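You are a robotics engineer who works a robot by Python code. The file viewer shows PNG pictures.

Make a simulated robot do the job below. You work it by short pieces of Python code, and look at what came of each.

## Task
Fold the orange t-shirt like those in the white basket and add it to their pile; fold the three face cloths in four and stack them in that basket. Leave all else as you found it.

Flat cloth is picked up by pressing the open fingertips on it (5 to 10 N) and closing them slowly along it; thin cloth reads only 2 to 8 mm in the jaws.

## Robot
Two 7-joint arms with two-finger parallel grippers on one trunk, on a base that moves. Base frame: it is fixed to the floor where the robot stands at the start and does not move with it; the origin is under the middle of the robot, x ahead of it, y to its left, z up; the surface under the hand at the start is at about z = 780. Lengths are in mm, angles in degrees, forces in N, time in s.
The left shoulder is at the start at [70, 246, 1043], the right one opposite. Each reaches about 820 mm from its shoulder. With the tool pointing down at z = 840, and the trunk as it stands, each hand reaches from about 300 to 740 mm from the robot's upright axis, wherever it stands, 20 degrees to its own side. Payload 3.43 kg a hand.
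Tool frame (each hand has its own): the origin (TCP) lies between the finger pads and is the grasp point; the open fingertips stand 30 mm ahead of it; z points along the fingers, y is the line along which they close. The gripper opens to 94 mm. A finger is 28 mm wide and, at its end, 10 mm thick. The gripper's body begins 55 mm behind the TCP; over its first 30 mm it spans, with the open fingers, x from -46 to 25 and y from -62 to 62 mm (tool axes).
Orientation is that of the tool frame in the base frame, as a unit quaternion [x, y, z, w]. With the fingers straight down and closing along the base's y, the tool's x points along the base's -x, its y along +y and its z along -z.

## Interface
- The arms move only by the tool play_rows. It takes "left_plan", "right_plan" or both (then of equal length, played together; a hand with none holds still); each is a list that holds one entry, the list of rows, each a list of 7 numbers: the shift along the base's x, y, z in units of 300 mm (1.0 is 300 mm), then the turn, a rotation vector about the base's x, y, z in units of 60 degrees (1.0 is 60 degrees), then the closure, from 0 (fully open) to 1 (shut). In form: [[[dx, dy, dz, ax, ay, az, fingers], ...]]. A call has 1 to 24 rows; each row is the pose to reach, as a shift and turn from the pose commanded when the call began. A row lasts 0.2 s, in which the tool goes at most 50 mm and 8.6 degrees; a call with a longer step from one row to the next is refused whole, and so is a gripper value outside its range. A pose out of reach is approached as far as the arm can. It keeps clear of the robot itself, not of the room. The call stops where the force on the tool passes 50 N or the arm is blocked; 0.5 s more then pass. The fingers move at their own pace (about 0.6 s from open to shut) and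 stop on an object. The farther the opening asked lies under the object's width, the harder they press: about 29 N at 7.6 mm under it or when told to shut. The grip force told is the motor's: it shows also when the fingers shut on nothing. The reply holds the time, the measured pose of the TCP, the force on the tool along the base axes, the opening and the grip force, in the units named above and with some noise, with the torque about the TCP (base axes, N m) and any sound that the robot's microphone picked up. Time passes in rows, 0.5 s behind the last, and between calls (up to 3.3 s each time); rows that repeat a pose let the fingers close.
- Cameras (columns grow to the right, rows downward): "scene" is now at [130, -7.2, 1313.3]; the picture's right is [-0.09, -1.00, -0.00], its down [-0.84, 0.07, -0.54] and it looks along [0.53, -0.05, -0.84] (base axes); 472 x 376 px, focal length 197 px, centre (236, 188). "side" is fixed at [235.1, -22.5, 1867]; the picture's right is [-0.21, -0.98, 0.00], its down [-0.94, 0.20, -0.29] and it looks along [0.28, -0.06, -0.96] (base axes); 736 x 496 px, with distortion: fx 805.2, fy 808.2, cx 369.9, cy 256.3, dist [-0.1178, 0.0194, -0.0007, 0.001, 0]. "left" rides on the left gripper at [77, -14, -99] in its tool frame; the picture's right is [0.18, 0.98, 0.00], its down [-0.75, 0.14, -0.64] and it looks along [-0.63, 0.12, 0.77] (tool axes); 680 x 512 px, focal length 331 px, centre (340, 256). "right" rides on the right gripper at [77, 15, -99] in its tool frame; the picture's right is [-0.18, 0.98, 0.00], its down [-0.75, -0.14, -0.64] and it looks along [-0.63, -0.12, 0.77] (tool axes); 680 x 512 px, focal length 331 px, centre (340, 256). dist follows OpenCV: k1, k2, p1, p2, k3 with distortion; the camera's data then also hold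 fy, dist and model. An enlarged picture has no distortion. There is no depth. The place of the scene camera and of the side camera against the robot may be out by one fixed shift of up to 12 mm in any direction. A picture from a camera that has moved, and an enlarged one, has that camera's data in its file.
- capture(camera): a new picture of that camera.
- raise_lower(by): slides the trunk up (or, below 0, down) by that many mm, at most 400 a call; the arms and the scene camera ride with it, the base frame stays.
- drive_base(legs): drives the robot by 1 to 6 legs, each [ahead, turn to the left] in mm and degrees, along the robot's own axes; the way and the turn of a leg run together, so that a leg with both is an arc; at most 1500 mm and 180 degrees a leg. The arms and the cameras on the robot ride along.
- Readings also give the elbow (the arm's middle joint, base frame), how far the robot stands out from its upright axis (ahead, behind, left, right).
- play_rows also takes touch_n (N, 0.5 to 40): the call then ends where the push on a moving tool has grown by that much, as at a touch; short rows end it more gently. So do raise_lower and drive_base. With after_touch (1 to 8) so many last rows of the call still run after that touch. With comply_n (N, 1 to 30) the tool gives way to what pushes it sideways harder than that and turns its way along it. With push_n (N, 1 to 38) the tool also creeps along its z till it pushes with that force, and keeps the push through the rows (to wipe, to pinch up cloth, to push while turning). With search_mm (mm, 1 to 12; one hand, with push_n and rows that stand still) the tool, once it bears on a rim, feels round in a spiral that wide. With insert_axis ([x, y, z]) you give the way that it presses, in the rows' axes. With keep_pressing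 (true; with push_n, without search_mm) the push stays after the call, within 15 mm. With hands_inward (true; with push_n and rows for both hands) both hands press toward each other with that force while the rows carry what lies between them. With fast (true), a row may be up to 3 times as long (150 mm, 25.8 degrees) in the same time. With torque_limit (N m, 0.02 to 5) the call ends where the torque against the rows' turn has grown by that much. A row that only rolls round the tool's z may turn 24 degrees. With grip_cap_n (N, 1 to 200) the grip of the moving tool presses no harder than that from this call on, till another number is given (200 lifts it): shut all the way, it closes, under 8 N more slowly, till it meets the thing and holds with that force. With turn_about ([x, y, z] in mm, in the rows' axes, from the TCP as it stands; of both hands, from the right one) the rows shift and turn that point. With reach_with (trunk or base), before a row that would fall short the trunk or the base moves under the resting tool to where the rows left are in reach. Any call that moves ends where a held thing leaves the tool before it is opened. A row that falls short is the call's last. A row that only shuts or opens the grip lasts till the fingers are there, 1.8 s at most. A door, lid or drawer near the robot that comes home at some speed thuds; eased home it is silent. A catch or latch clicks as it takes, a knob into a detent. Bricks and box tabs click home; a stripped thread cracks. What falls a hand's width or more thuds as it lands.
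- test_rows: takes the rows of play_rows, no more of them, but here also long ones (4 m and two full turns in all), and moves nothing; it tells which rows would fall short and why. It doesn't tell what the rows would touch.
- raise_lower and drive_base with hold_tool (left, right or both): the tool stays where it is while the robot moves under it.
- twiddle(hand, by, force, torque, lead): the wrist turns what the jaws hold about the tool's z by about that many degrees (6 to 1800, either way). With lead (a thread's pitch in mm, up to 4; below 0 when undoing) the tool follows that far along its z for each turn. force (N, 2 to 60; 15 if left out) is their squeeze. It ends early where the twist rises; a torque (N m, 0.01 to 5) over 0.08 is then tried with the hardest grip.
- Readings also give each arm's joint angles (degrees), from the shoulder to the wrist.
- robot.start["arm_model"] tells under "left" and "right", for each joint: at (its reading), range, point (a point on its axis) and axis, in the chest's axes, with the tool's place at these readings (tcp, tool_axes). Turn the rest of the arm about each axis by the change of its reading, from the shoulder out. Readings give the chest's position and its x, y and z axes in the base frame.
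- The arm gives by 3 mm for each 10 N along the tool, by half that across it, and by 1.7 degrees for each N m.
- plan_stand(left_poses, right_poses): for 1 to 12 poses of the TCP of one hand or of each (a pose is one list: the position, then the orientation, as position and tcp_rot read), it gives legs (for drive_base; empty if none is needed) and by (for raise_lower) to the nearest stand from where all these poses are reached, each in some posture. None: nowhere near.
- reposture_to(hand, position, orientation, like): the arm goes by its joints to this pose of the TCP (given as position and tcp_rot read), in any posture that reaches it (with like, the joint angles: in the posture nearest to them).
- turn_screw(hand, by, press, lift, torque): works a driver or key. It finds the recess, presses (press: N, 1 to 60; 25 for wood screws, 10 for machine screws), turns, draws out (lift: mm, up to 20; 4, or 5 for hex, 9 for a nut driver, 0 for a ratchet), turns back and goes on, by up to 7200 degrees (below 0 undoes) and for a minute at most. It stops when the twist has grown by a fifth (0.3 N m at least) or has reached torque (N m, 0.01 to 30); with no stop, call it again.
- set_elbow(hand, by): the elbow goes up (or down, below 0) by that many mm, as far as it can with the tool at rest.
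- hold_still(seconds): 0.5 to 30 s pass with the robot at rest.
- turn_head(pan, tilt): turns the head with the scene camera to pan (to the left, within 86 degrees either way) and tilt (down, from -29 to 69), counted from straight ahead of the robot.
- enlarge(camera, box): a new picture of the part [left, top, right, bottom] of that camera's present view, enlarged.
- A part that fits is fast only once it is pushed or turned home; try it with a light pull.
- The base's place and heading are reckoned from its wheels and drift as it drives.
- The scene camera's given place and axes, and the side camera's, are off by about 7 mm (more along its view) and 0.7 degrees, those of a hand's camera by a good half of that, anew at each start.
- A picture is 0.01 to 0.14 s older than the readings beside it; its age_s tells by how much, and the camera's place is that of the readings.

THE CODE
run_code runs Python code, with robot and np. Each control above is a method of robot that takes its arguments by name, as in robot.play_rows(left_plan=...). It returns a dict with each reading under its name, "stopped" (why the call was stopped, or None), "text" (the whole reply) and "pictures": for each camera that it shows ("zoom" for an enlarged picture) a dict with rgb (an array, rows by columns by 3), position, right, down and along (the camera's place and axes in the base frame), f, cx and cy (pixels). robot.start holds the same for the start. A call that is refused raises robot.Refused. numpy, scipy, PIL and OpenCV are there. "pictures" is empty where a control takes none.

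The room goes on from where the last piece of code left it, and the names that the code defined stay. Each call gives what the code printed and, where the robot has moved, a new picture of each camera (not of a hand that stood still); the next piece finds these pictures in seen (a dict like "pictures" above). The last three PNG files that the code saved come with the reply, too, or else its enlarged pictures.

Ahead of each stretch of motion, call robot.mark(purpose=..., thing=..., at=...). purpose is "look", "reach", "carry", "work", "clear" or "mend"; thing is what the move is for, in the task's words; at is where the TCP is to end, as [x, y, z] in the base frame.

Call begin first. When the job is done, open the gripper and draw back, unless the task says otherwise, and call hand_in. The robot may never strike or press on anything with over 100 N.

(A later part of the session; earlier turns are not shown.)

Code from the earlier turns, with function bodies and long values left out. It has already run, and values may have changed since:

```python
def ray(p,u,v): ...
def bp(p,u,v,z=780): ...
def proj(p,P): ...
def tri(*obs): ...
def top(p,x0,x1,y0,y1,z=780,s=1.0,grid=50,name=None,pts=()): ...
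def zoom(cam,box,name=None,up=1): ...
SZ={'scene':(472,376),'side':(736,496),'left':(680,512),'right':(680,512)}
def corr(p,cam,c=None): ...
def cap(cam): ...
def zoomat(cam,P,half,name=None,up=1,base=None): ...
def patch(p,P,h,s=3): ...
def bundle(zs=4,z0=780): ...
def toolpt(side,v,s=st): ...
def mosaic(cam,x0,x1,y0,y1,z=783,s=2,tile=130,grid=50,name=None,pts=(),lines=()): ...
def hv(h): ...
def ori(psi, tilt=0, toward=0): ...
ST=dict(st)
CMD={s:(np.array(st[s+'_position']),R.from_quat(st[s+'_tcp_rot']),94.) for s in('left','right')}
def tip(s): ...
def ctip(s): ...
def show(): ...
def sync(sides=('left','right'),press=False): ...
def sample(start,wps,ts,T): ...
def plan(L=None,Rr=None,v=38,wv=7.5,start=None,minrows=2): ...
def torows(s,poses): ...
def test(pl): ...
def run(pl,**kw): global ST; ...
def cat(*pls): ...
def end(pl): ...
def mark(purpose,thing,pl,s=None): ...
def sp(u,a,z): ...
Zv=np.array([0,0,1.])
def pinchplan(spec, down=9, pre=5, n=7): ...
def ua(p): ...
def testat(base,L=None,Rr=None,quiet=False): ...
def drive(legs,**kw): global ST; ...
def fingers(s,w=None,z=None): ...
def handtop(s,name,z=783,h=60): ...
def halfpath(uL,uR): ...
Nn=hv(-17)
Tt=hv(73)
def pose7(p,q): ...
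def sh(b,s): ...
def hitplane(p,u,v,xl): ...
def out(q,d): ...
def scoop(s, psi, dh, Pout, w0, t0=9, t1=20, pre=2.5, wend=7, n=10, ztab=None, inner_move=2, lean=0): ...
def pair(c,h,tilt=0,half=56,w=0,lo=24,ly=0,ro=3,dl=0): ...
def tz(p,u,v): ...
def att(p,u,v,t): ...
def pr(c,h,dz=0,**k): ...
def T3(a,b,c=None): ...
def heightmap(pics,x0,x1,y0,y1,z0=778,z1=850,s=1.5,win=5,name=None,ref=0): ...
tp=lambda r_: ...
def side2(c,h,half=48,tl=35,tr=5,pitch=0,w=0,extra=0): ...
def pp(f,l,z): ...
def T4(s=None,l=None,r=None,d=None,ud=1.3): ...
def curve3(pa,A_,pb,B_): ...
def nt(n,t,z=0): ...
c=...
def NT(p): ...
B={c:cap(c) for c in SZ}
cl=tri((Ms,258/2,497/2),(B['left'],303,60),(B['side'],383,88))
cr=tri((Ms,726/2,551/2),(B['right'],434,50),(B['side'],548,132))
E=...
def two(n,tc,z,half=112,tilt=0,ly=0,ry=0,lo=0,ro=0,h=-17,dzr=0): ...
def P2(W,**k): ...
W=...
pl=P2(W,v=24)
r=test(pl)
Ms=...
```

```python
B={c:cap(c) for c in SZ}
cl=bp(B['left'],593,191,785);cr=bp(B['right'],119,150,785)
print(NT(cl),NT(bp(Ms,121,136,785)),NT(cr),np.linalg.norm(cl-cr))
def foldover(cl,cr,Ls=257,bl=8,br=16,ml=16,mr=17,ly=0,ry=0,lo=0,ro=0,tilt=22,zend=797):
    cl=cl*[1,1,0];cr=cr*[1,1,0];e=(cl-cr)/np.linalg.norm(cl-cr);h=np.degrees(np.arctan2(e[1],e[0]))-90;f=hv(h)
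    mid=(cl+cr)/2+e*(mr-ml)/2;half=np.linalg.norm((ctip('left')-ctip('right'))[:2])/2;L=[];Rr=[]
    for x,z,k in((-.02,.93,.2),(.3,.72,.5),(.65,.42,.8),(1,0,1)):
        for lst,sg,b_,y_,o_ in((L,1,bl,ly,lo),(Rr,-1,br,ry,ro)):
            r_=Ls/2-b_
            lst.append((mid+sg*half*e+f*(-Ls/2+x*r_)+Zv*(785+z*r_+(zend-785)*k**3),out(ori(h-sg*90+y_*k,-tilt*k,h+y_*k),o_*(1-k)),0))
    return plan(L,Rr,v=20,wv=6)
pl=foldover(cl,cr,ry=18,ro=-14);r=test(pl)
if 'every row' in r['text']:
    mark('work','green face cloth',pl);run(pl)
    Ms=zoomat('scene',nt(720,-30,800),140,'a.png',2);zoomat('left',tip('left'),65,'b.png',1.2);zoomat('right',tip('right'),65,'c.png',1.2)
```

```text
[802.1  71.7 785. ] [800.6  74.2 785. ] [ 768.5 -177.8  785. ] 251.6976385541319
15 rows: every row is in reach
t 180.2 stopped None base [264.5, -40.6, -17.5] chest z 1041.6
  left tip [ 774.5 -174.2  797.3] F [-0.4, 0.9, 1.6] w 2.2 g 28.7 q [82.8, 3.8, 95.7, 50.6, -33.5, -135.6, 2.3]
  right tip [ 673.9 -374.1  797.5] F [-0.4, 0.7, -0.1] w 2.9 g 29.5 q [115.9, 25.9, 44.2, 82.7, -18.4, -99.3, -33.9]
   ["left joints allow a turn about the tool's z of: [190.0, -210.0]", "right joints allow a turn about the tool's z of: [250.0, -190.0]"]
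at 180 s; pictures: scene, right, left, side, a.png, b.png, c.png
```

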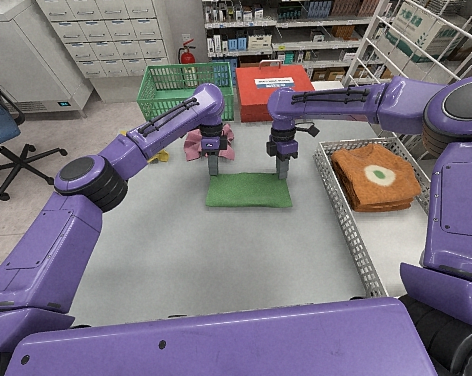

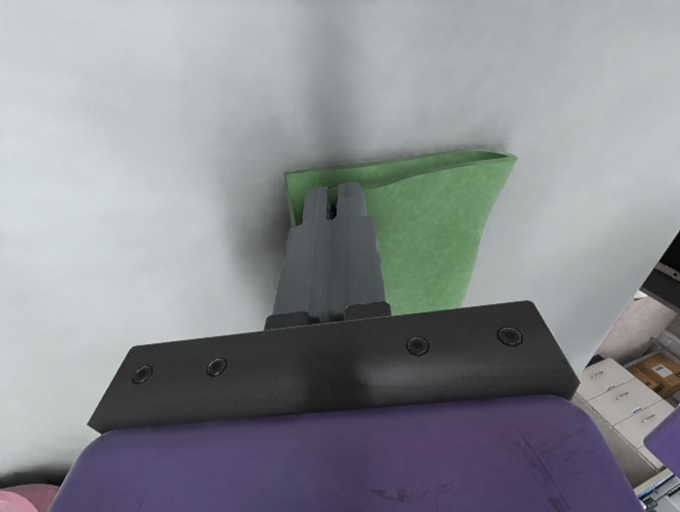

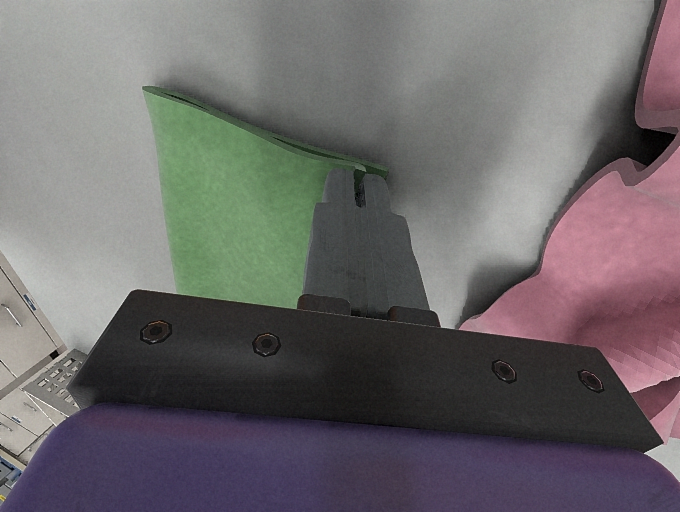

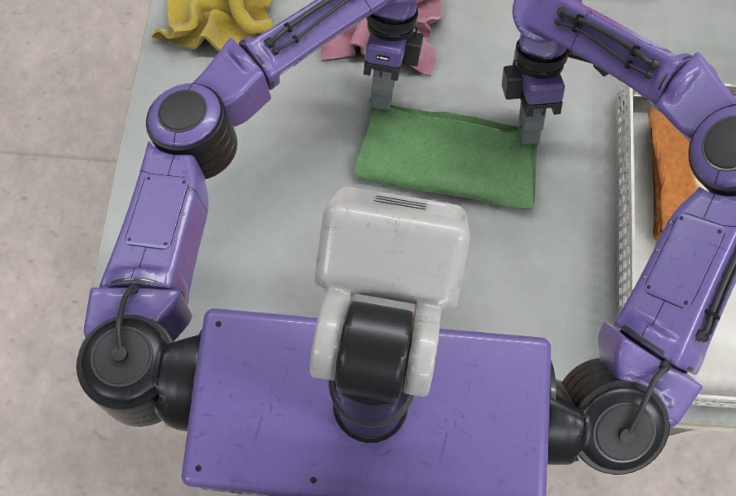

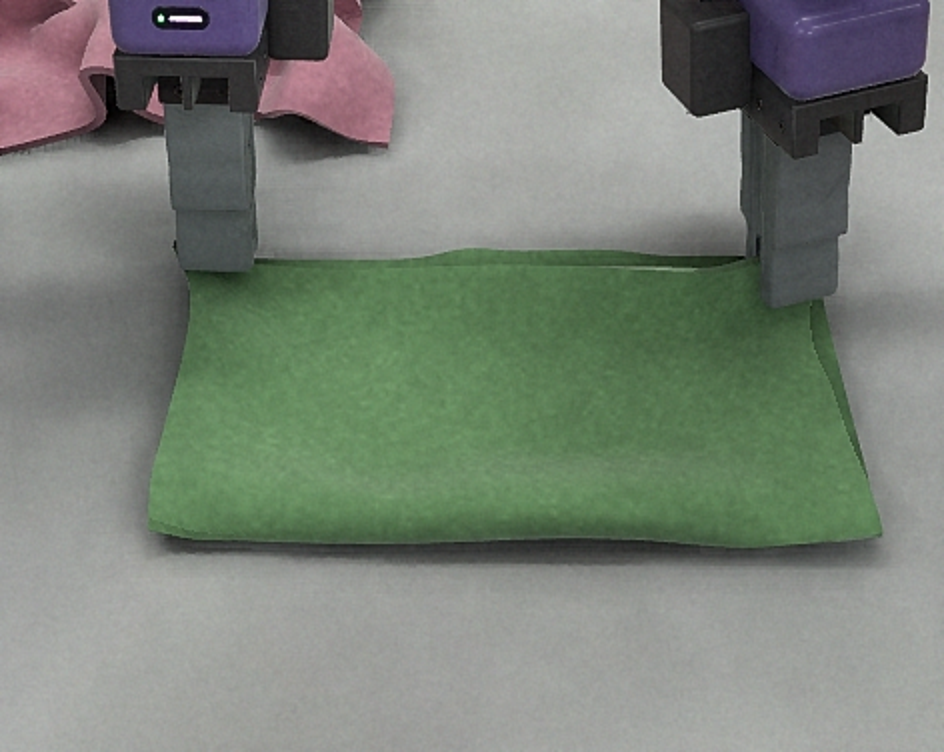

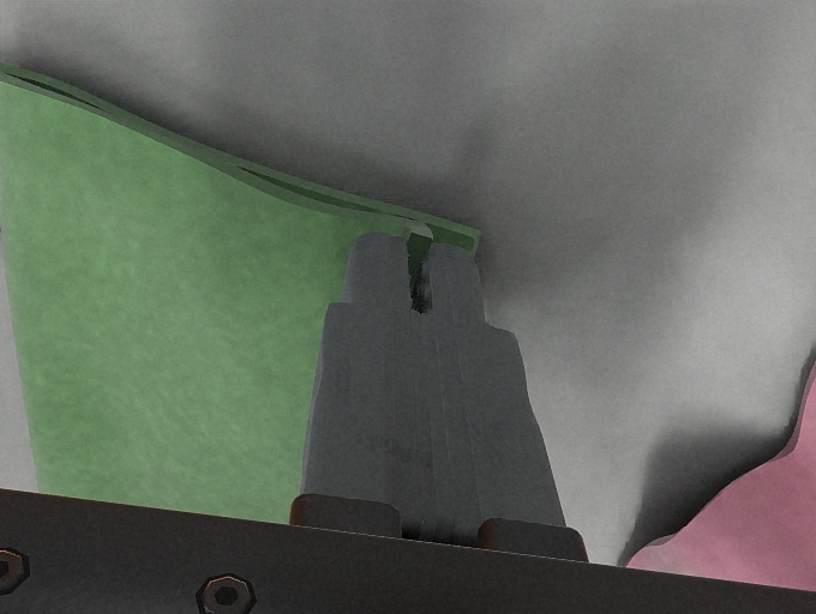

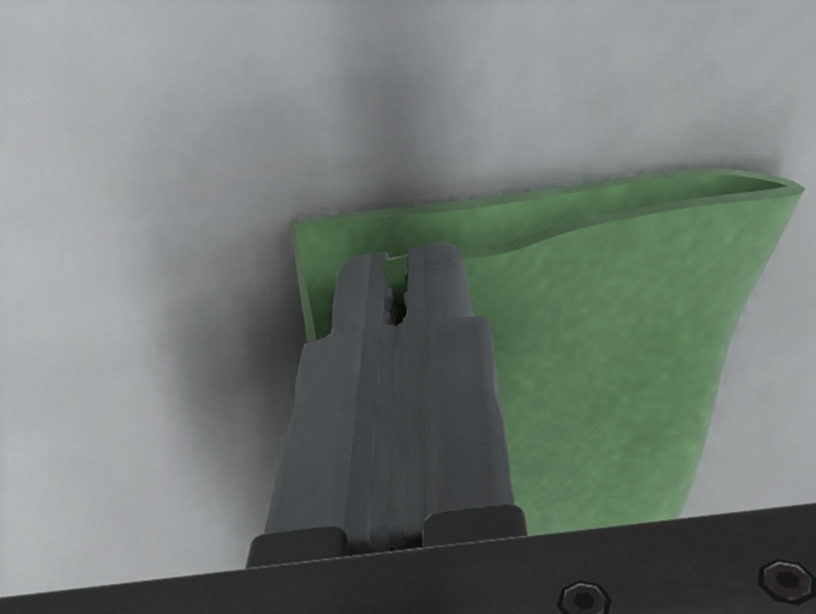

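```python
def fold2(s,start,eL,eR,bite=24,tilt=22,zend=803,psi=None,t0=18):
    # eL: middle of the gripped edge, eR: middle of the edge it goes to
    eL=eL*[1,1,0];eR=eR*[1,1,0];Ls=np.linalg.norm(eR-eL);d=(eR-eL)/Ls;dh=np.degrees(np.arctan2(d[1],d[0]));m=(eL+eR)/2;r_=Ls/2-bite
    psi=dh+90 if psi is None else psi
    W=[(m+d*x*r_+Zv*(787+z*r_+(zend-787)*k),ori(psi,tl_,dh),0) for x,z,k,tl_ in((-.8,.33,0,t0),(-.45,.7,0,t0*.7),(-.03,.88,0,0),(.35,.7,.2,-tilt*.4),(.7,.38,.6,-tilt*.8),(1,0,1,-tilt))]
    return plan(*((W,None) if s=='left' else (None,W)),start=start,v=22,wv=6)
hG=-24.7;f=hv(hG);e=hv(hG+90);eL=cl*[1,1,0]-63*f;eR=cr*[1,1,0]-63*f
tl,tr=ctip('left'),ctip('right')
rel=plan([(tl+3*f-1*Zv,None,0),(tl+13*f+4*Zv,ori(hG-90,-14,hG),26)],[(tr+4*f-4*e-1*Zv,None,0),(tr+15*f-4*e+4*Zv,ori(hG+104,-14,hG+14),26)],v=8)
sL=scoop('left',hG,hG+90,eL+6*e,36,t0=6,t1=18,pre=1.8,wend=6,n=7)
a=plan([(tl+20*f+10*e+35*Zv,ori(hG-70,-5,hG),36),(tp(sL[0])+40*Zv,ori(hG-12,4,hG-90),36),(tp(sL[0])+12*Zv,sL[0][1],36)],[(tr+24*f-8*e+35*Zv,ori(hG+90,-5,hG),40),(nt(640,-270,890),ori(hG+30),50),(nt(580,-285,900),ori(hG+15),50)],start=end(rel),v=30)
full=cat(rel,a);test(full)
for tl_ in(0,10,20):
    f2=fold2('left',{'left':sL[-1]},eL,eR,tilt=tl_)
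    pl={'left':full['left']+sL+f2['left']};pl['right']=full['right']+[full['right'][-1]]*(len(pl['left'])-len(full['right']));print(tl_);test(pl)
```

```text
20 rows: every row is in reach
0
43 rows: every row is in reach
10
43 rows: left hand would fall short: row 24 (row 24: joint 2 at its end (1 is at the shoulder); short by 10.0 mm and 0.0 degrees; no clear posture reaches the last pose from here; it does with the base 100.0 mm ahead and 0.0 to the left; it does with the tool turned by [-14.0, 6.0, 0.0] degrees about the base axes; with reach_with the robot looks for a place from which the rows are in reach)
20
44 rows: left hand would fall short: row 23, 24 (row 23: joint 2 at its end (1 is at the shoulder); short by 22.0 mm and 3.0 degrees; no clear posture reaches the last pose from here; it does with the tool turned by [-14.0, -5.0, -4.0] degrees about the base axes; with reach_with the robot looks for a place from which the rows are in reach)
at 180 s; pictures: scene, side
```

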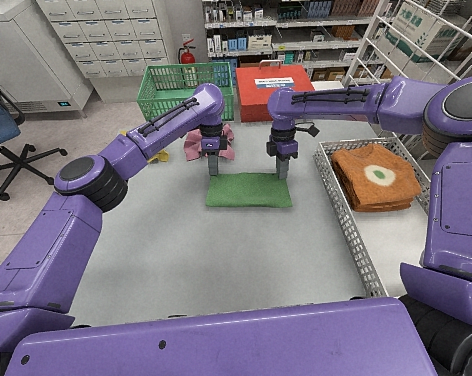

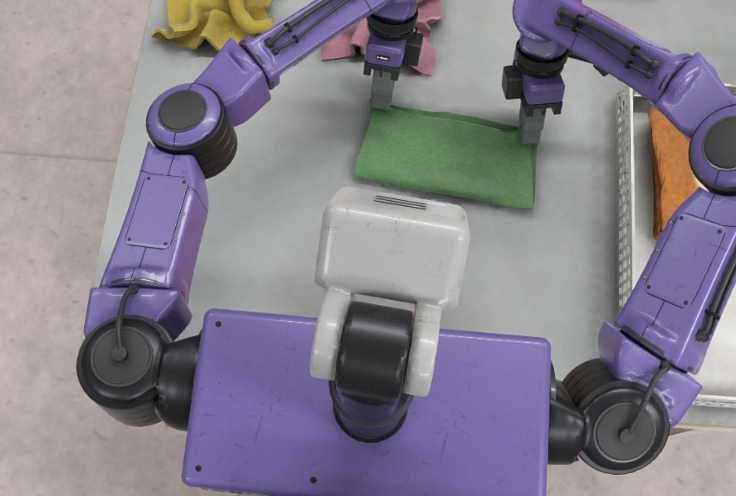

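```python
sR=scoop('right',hG,hG+90,eL+6*e,36,t0=6,t1=18,pre=1.8,wend=6,n=7)
a=plan([(tl+18*f+15*e+40*Zv,ori(hG-88,-8,hG),36),(nt(800,230,880),ori(-100,6,-17),36),(nt(780,310,890),ori(-97,8,-17),36)],[(tr+20*f+10*e+38*Zv,ori(hG+85,-5,hG),36),(tp(sR[0])-45*e+50*Zv,ori(hG+20,4,hG-90),36),(tp(sR[0])+14*Zv,sR[0][1],36)],start=end(rel),v=30)
full=cat(rel,a);f2=fold2('right',{'right':sR[-1]},eL,eR,tilt=28)
pl={'right':full['right']+sR+f2['right']};pl['left']=full['left']+[full['left'][-1]]*(len(pl['right'])-len(full['left']));r=test(pl)
if 'every row' in r['text']:
    mark('clear','green face cloth',rel);run(rel);mark('reach','green face cloth',a);run(a)
    handtop('right','a.png',787,90);zoomat('right',tip('right'),65,'c.png',1.2)
    mosaic('scene',540,830,-430,-70,z=787,s=2.4,name='b.png');
```

```text
46 rows: every row is in reach
t 181.6 stopped None base [264.5, -40.6, -17.5] chest z 1042.1
  left tip [ 787.3 -179.7  801.5] F [0.9, 0.8, -0.2] w 26.4 g 0.0 q [81.5, 7.4, 99.8, 58.7, -45.2, -129.7, 1.3]
  right tip [ 685.9 -384.   801.2] F [-0.1, 0.1, -1.0] w 25.8 g 0.0 q [118.1, 31.2, 45.5, 87.9, -27.4, -90.8, -31.7]
   ["left joints allow a turn about the tool's z of: [190.0, -220.0]", "right joints allow a turn about the tool's z of: [250.0, -190.0]"]
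t 185.6 stopped None base [264.5, -40.6, -17.5] chest z 1041.8
  left tip [836.3  69.1 890.1] F [0.7, -0.3, -0.5] w 36.5 g 0.0 q [82.1, 60.9, 110.0, 107.0, -53.5, -121.6, 6.5]
  right tip [ 725.5 -149.6  796.7] F [-0.2, 1.1, 0.1] w 36.3 g 0.1 q [130.5, -15.1, 37.4, 82.8, -10.2, -67.0, 79.4]
   ["left joints allow a turn about the tool's z of: [200.0, -170.0]", "right joints allow a turn about the tool's z of: [10.0, -310.0]"]
at 186 s; pictures: scene, right, left, side, a.png, c.png, b.png
```

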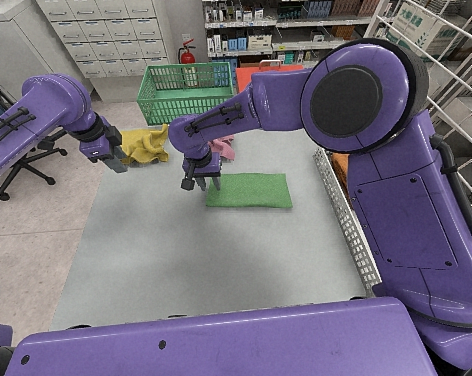

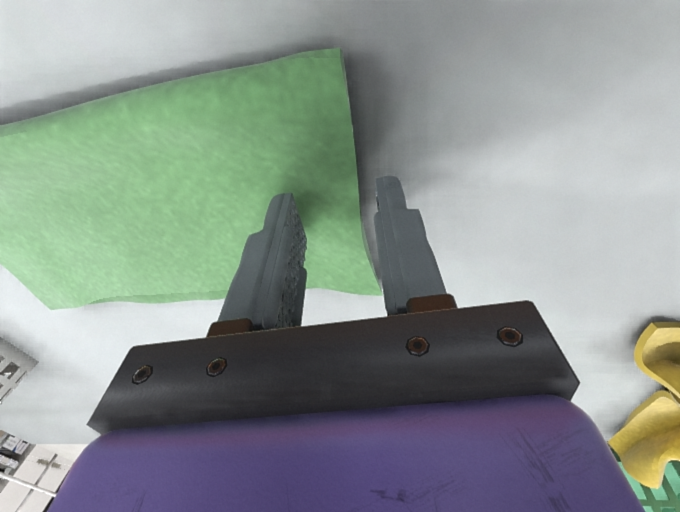

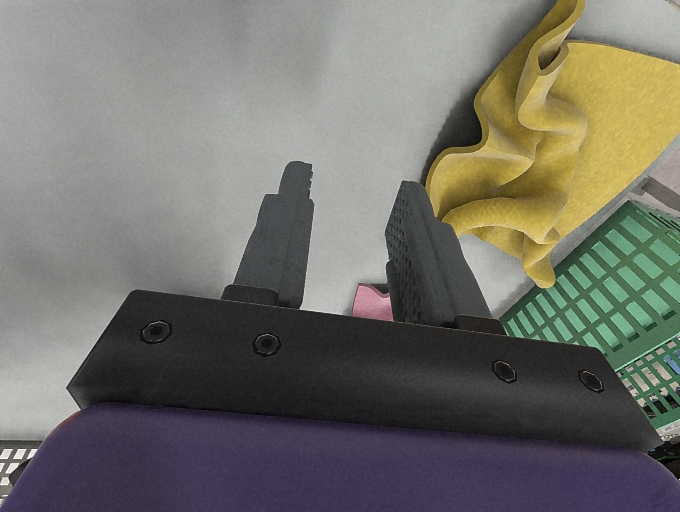

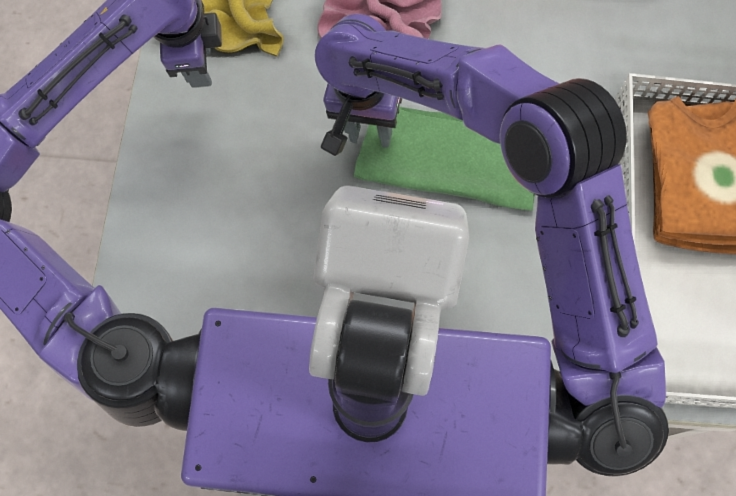

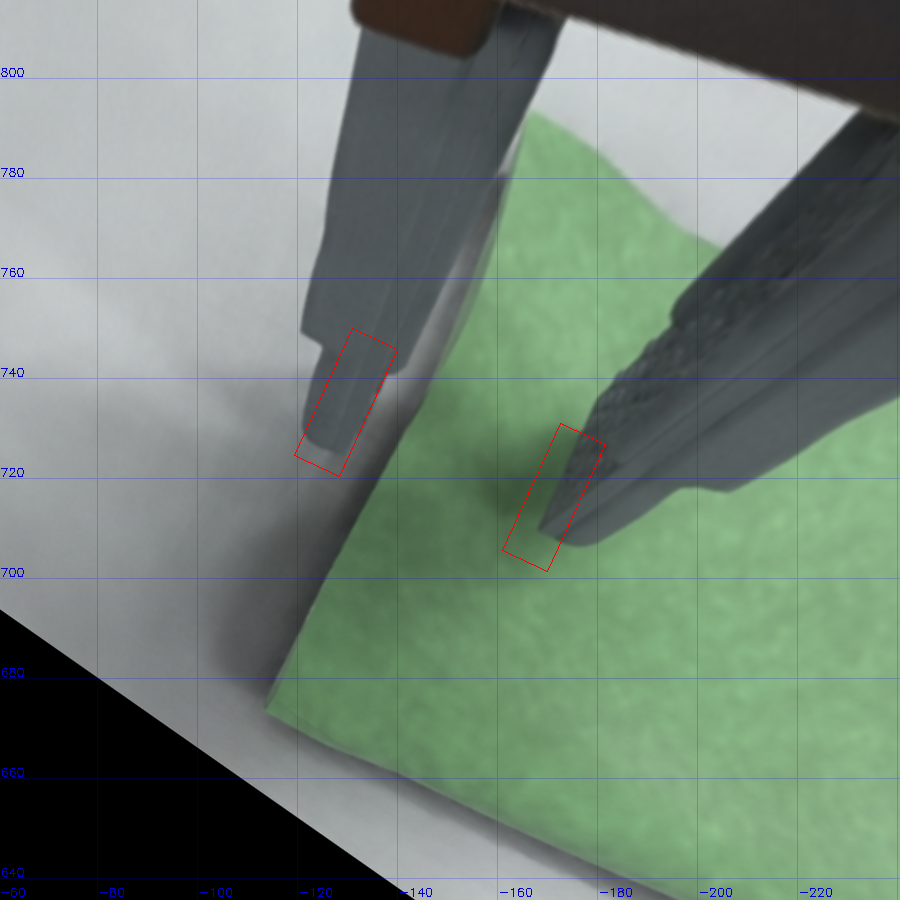

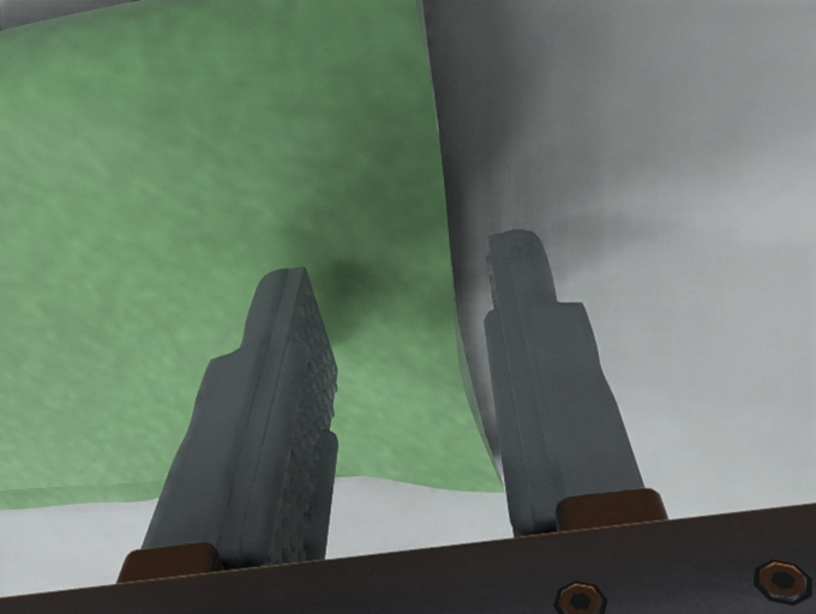

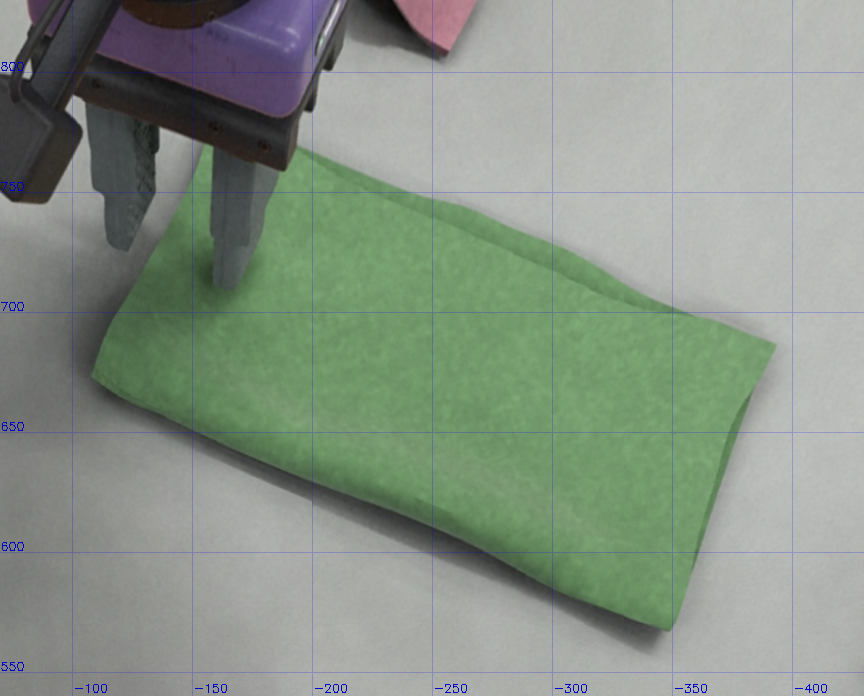

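```python
sR=scoop('right',hG,hG+90,eL+4*e,36,t0=6,t1=18,pre=2.2,wend=6,n=7)
a=plan(None,[(tp(sR[0]),None,36)],v=10)
run(cat(a,{'right':sR+[sR[-1]]*2}))
zoomat('right',tip('right'),65,'c.png',1.2);mosaic('scene',540,830,-430,-70,z=787,s=2.4,name='b.png');
```

```text
t 188.4 stopped None base [264.5, -40.6, -17.5] chest z 1042.3
  left tip [836.3  69.9 890.2] F [1.0, -0.9, -0.4] w 36.5 g 0.1 q [82.1, 60.9, 110.0, 107.0, -53.5, -121.6, 6.6]
  right tip [ 720.5 -160.9  785.6] F [3.0, 5.1, 5.8] w 8.2 g 13.7 q [121.2, -15.1, 43.0, 75.5, -19.1, -85.1, 94.1]
   ["right joints allow a turn about the tool's z of: [20.0, -320.0]"]
at 188 s; pictures: scene, right, side, c.png, b.png
```

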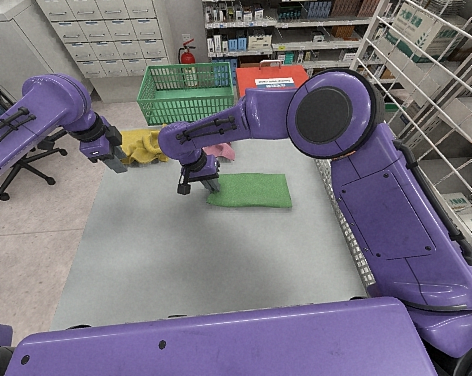

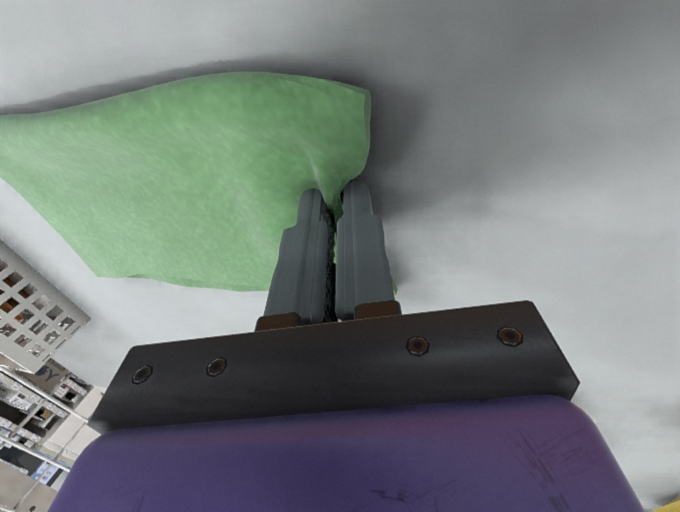

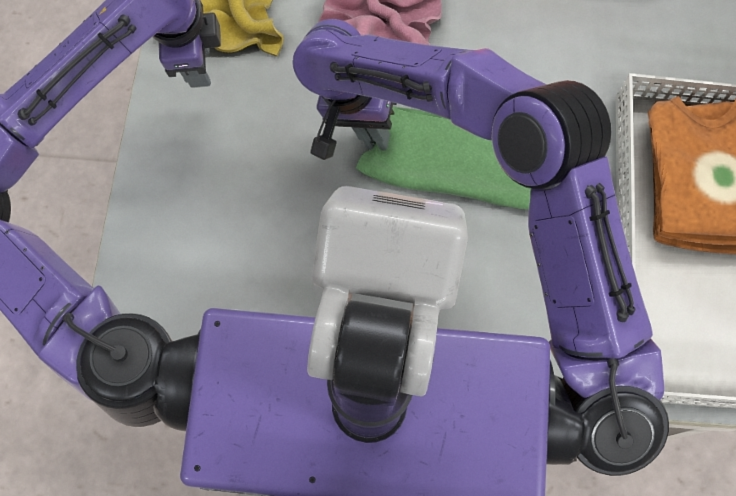

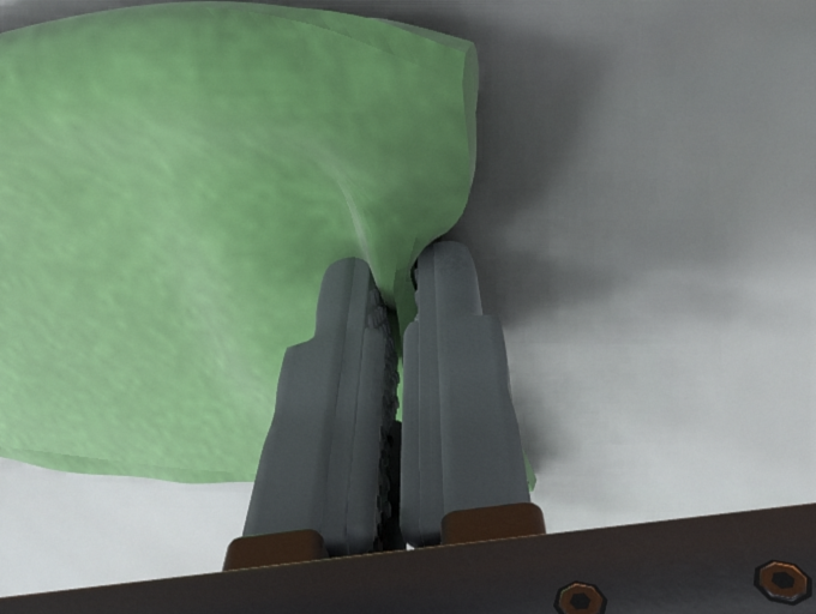

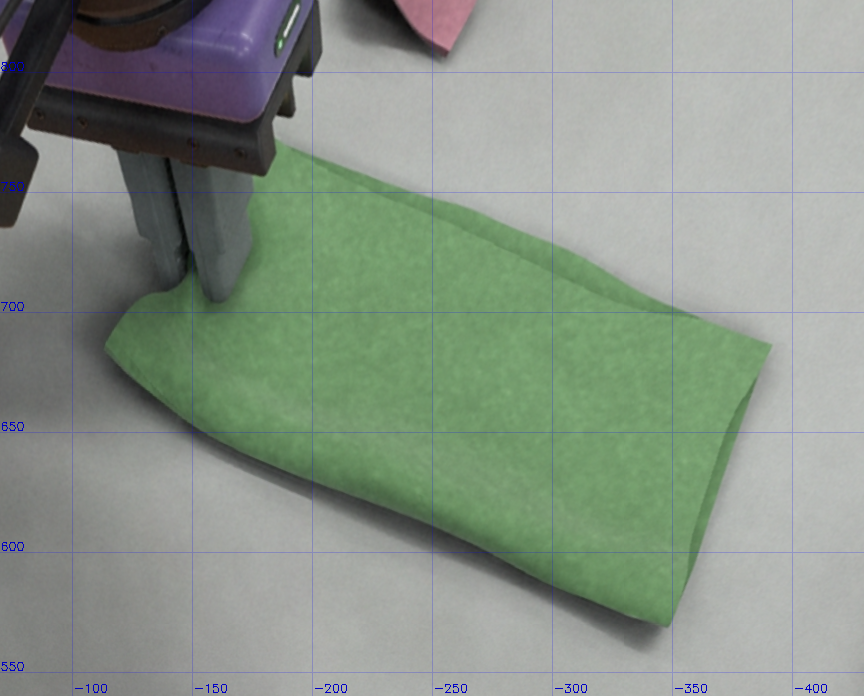

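```python
sync(['right'],press=True)
eL=np.array([731,-138,0.]);eR=np.array([627,-371,0.])
f2=fold2('right',CMD,eL,eR,tilt=30,psi=-22,bite=24,zend=803);r=test(f2)
if 'every row' in r['text']:
    mark('work','green face cloth',f2);run({'right':f2['right'][:5]})
    zoomat('scene',[690,-200,810],110,'a.png',2);zoomat('right',tip('right')-20*Zv,85,'c.png',1.2);zoomat('left',[720,-170,820],90,'b.png',1.2)
```

```text
16 rows: every row is in reach
t 190.1 stopped None base [264.5, -40.6, -17.5] chest z 1042.6
  left tip [836.9  69.3 889.7] F [0.5, -0.7, -0.3] w 36.5 g 0.1 q [81.8, 61.2, 110.2, 107.4, -54.2, -121.0, 6.3]
  right tip [ 699.9 -205.7  852.4] F [0.8, 1.2, -0.8] w 4.5 g 29.2 q [132.1, -1.6, 46.1, 89.6, -19.5, -84.7, 89.5]
   ["right joints allow a turn about the tool's z of: [70.0, -320.0]"]
at 190 s; pictures: scene, right, side, a.png, c.png, b.png
```

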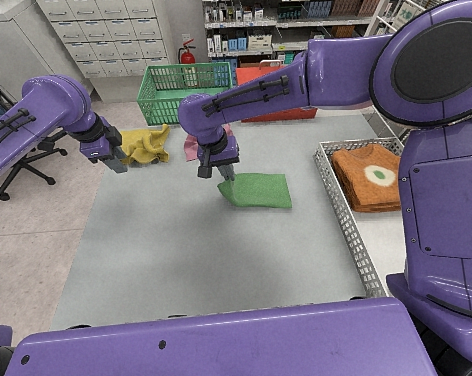

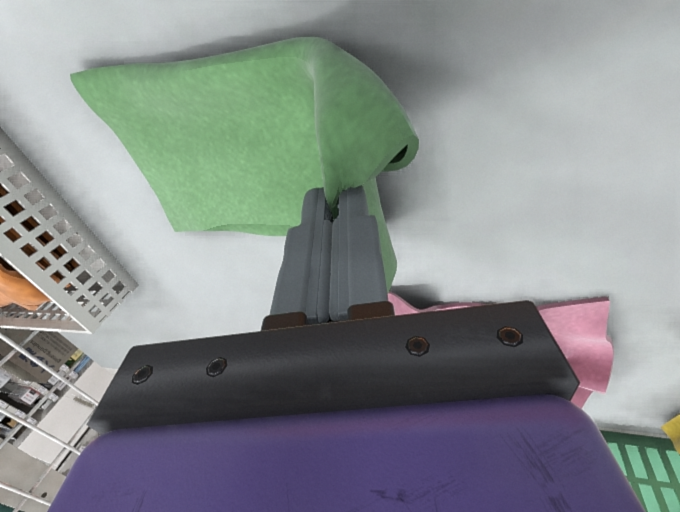

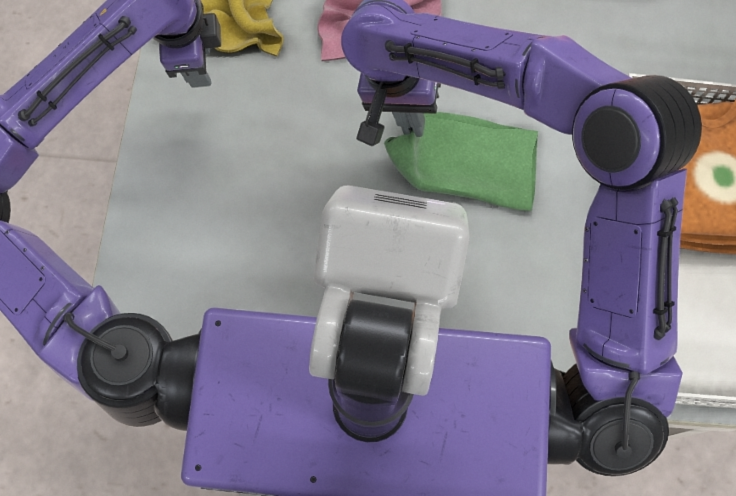

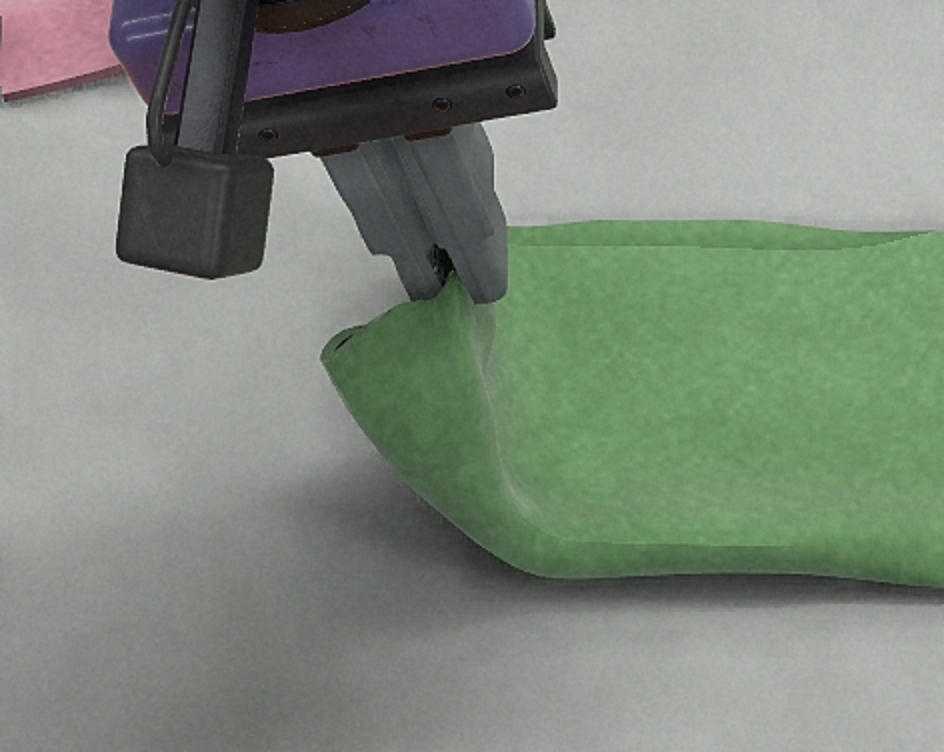

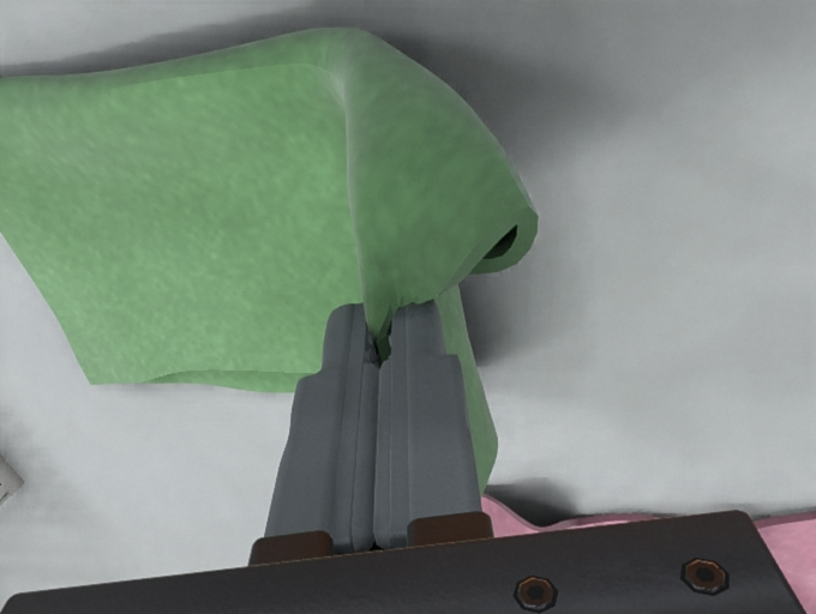

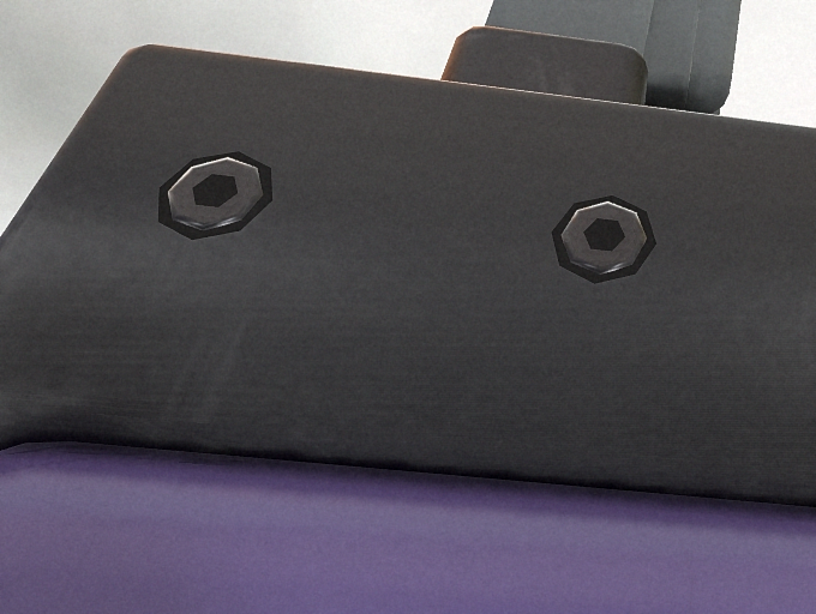

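```python
Md=zoomat('side',[715,-205,820],75,'a.png',1.4);Mr=corr(zoom('right',[320,110,480,320],'b.png',1.6),'right');Ms=zoomat('scene',[700,-195,825],55,'c.png',2)
p=cap('right')
for uv in((397,265),(390,288),(377,180)): print(uv,[bp(p,*uv,z) for z in(785,800,820)])
```

```text
(397, 265) [array([ 790.9, -229.6,  785. ]), array([ 779.5, -222. ,  800. ]), array([ 764.2, -211.8,  820. ])]
(390, 288) [array([ 812.1, -246.5,  785. ]), array([ 799. , -237.5,  800. ]), array([ 781.5, -225.6,  820. ])]
(377, 180) [array([ 720.3, -208.9,  785. ]), array([ 714.3, -202.9,  800. ]), array([ 706.4, -194.9,  820. ])]
at 190 s; pictures: a.png, b.png, c.png
```

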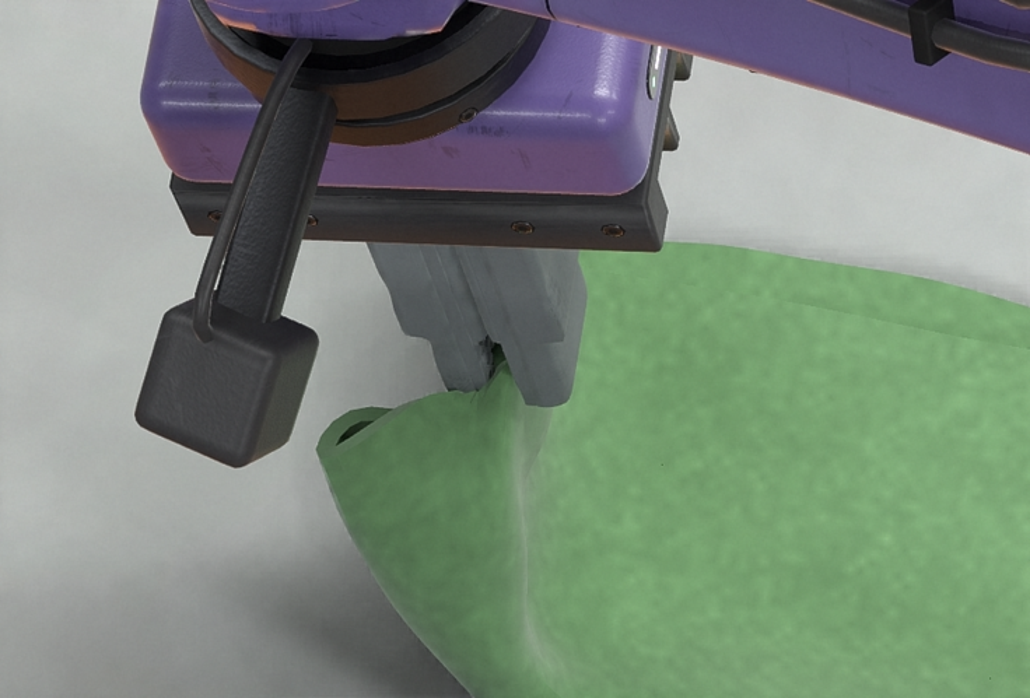

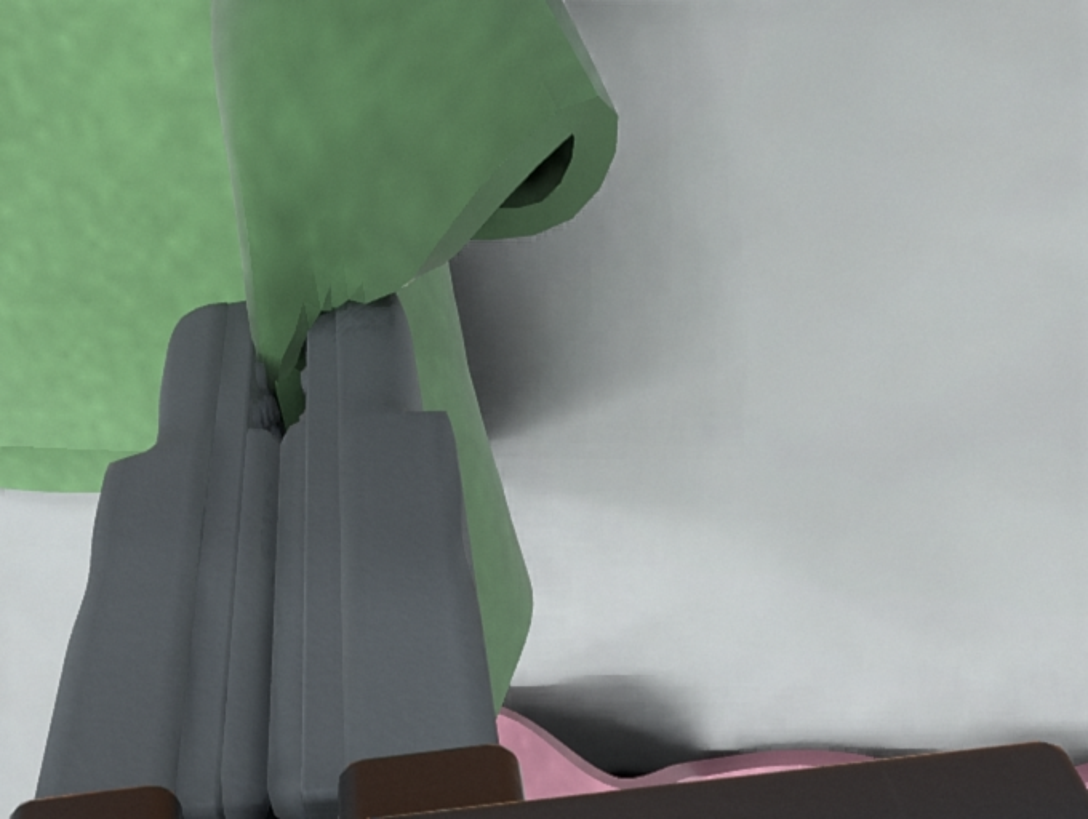

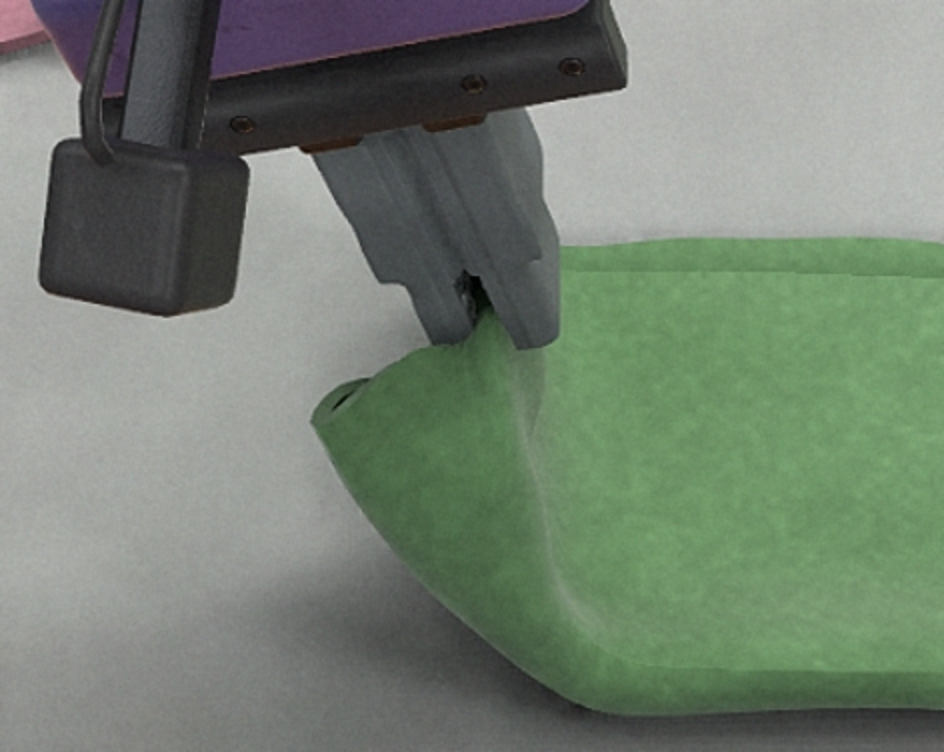

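```python
run({'right':f2['right'][5:]})
zoomat('scene',[650,-320,800],90,'a.png',2);zoomat('right',tip('right'),85,'c.png',1.2);mosaic('scene',540,780,-430,-190,z=790,s=3,name='b.png');
```

```text
t 192.7 stopped None base [264.5, -40.6, -17.5] chest z 1041.4
  left tip [836.6  68.9 889.9] F [1.9, -0.9, -0.5] w 36.5 g 0.1 q [82.0, 61.2, 110.2, 107.4, -54.0, -121.2, 6.3]
  right tip [ 635.7 -351.1  802.5] F [-0.3, 1.5, -0.9] w 3.7 g 28.9 q [130.1, 62.6, 36.3, 118.4, -42.8, -53.8, 50.3]
   ["right joints allow a turn about the tool's z of: [200.0, -230.0]"]
at 193 s; pictures: scene, right, side, a.png, c.png, b.png
```

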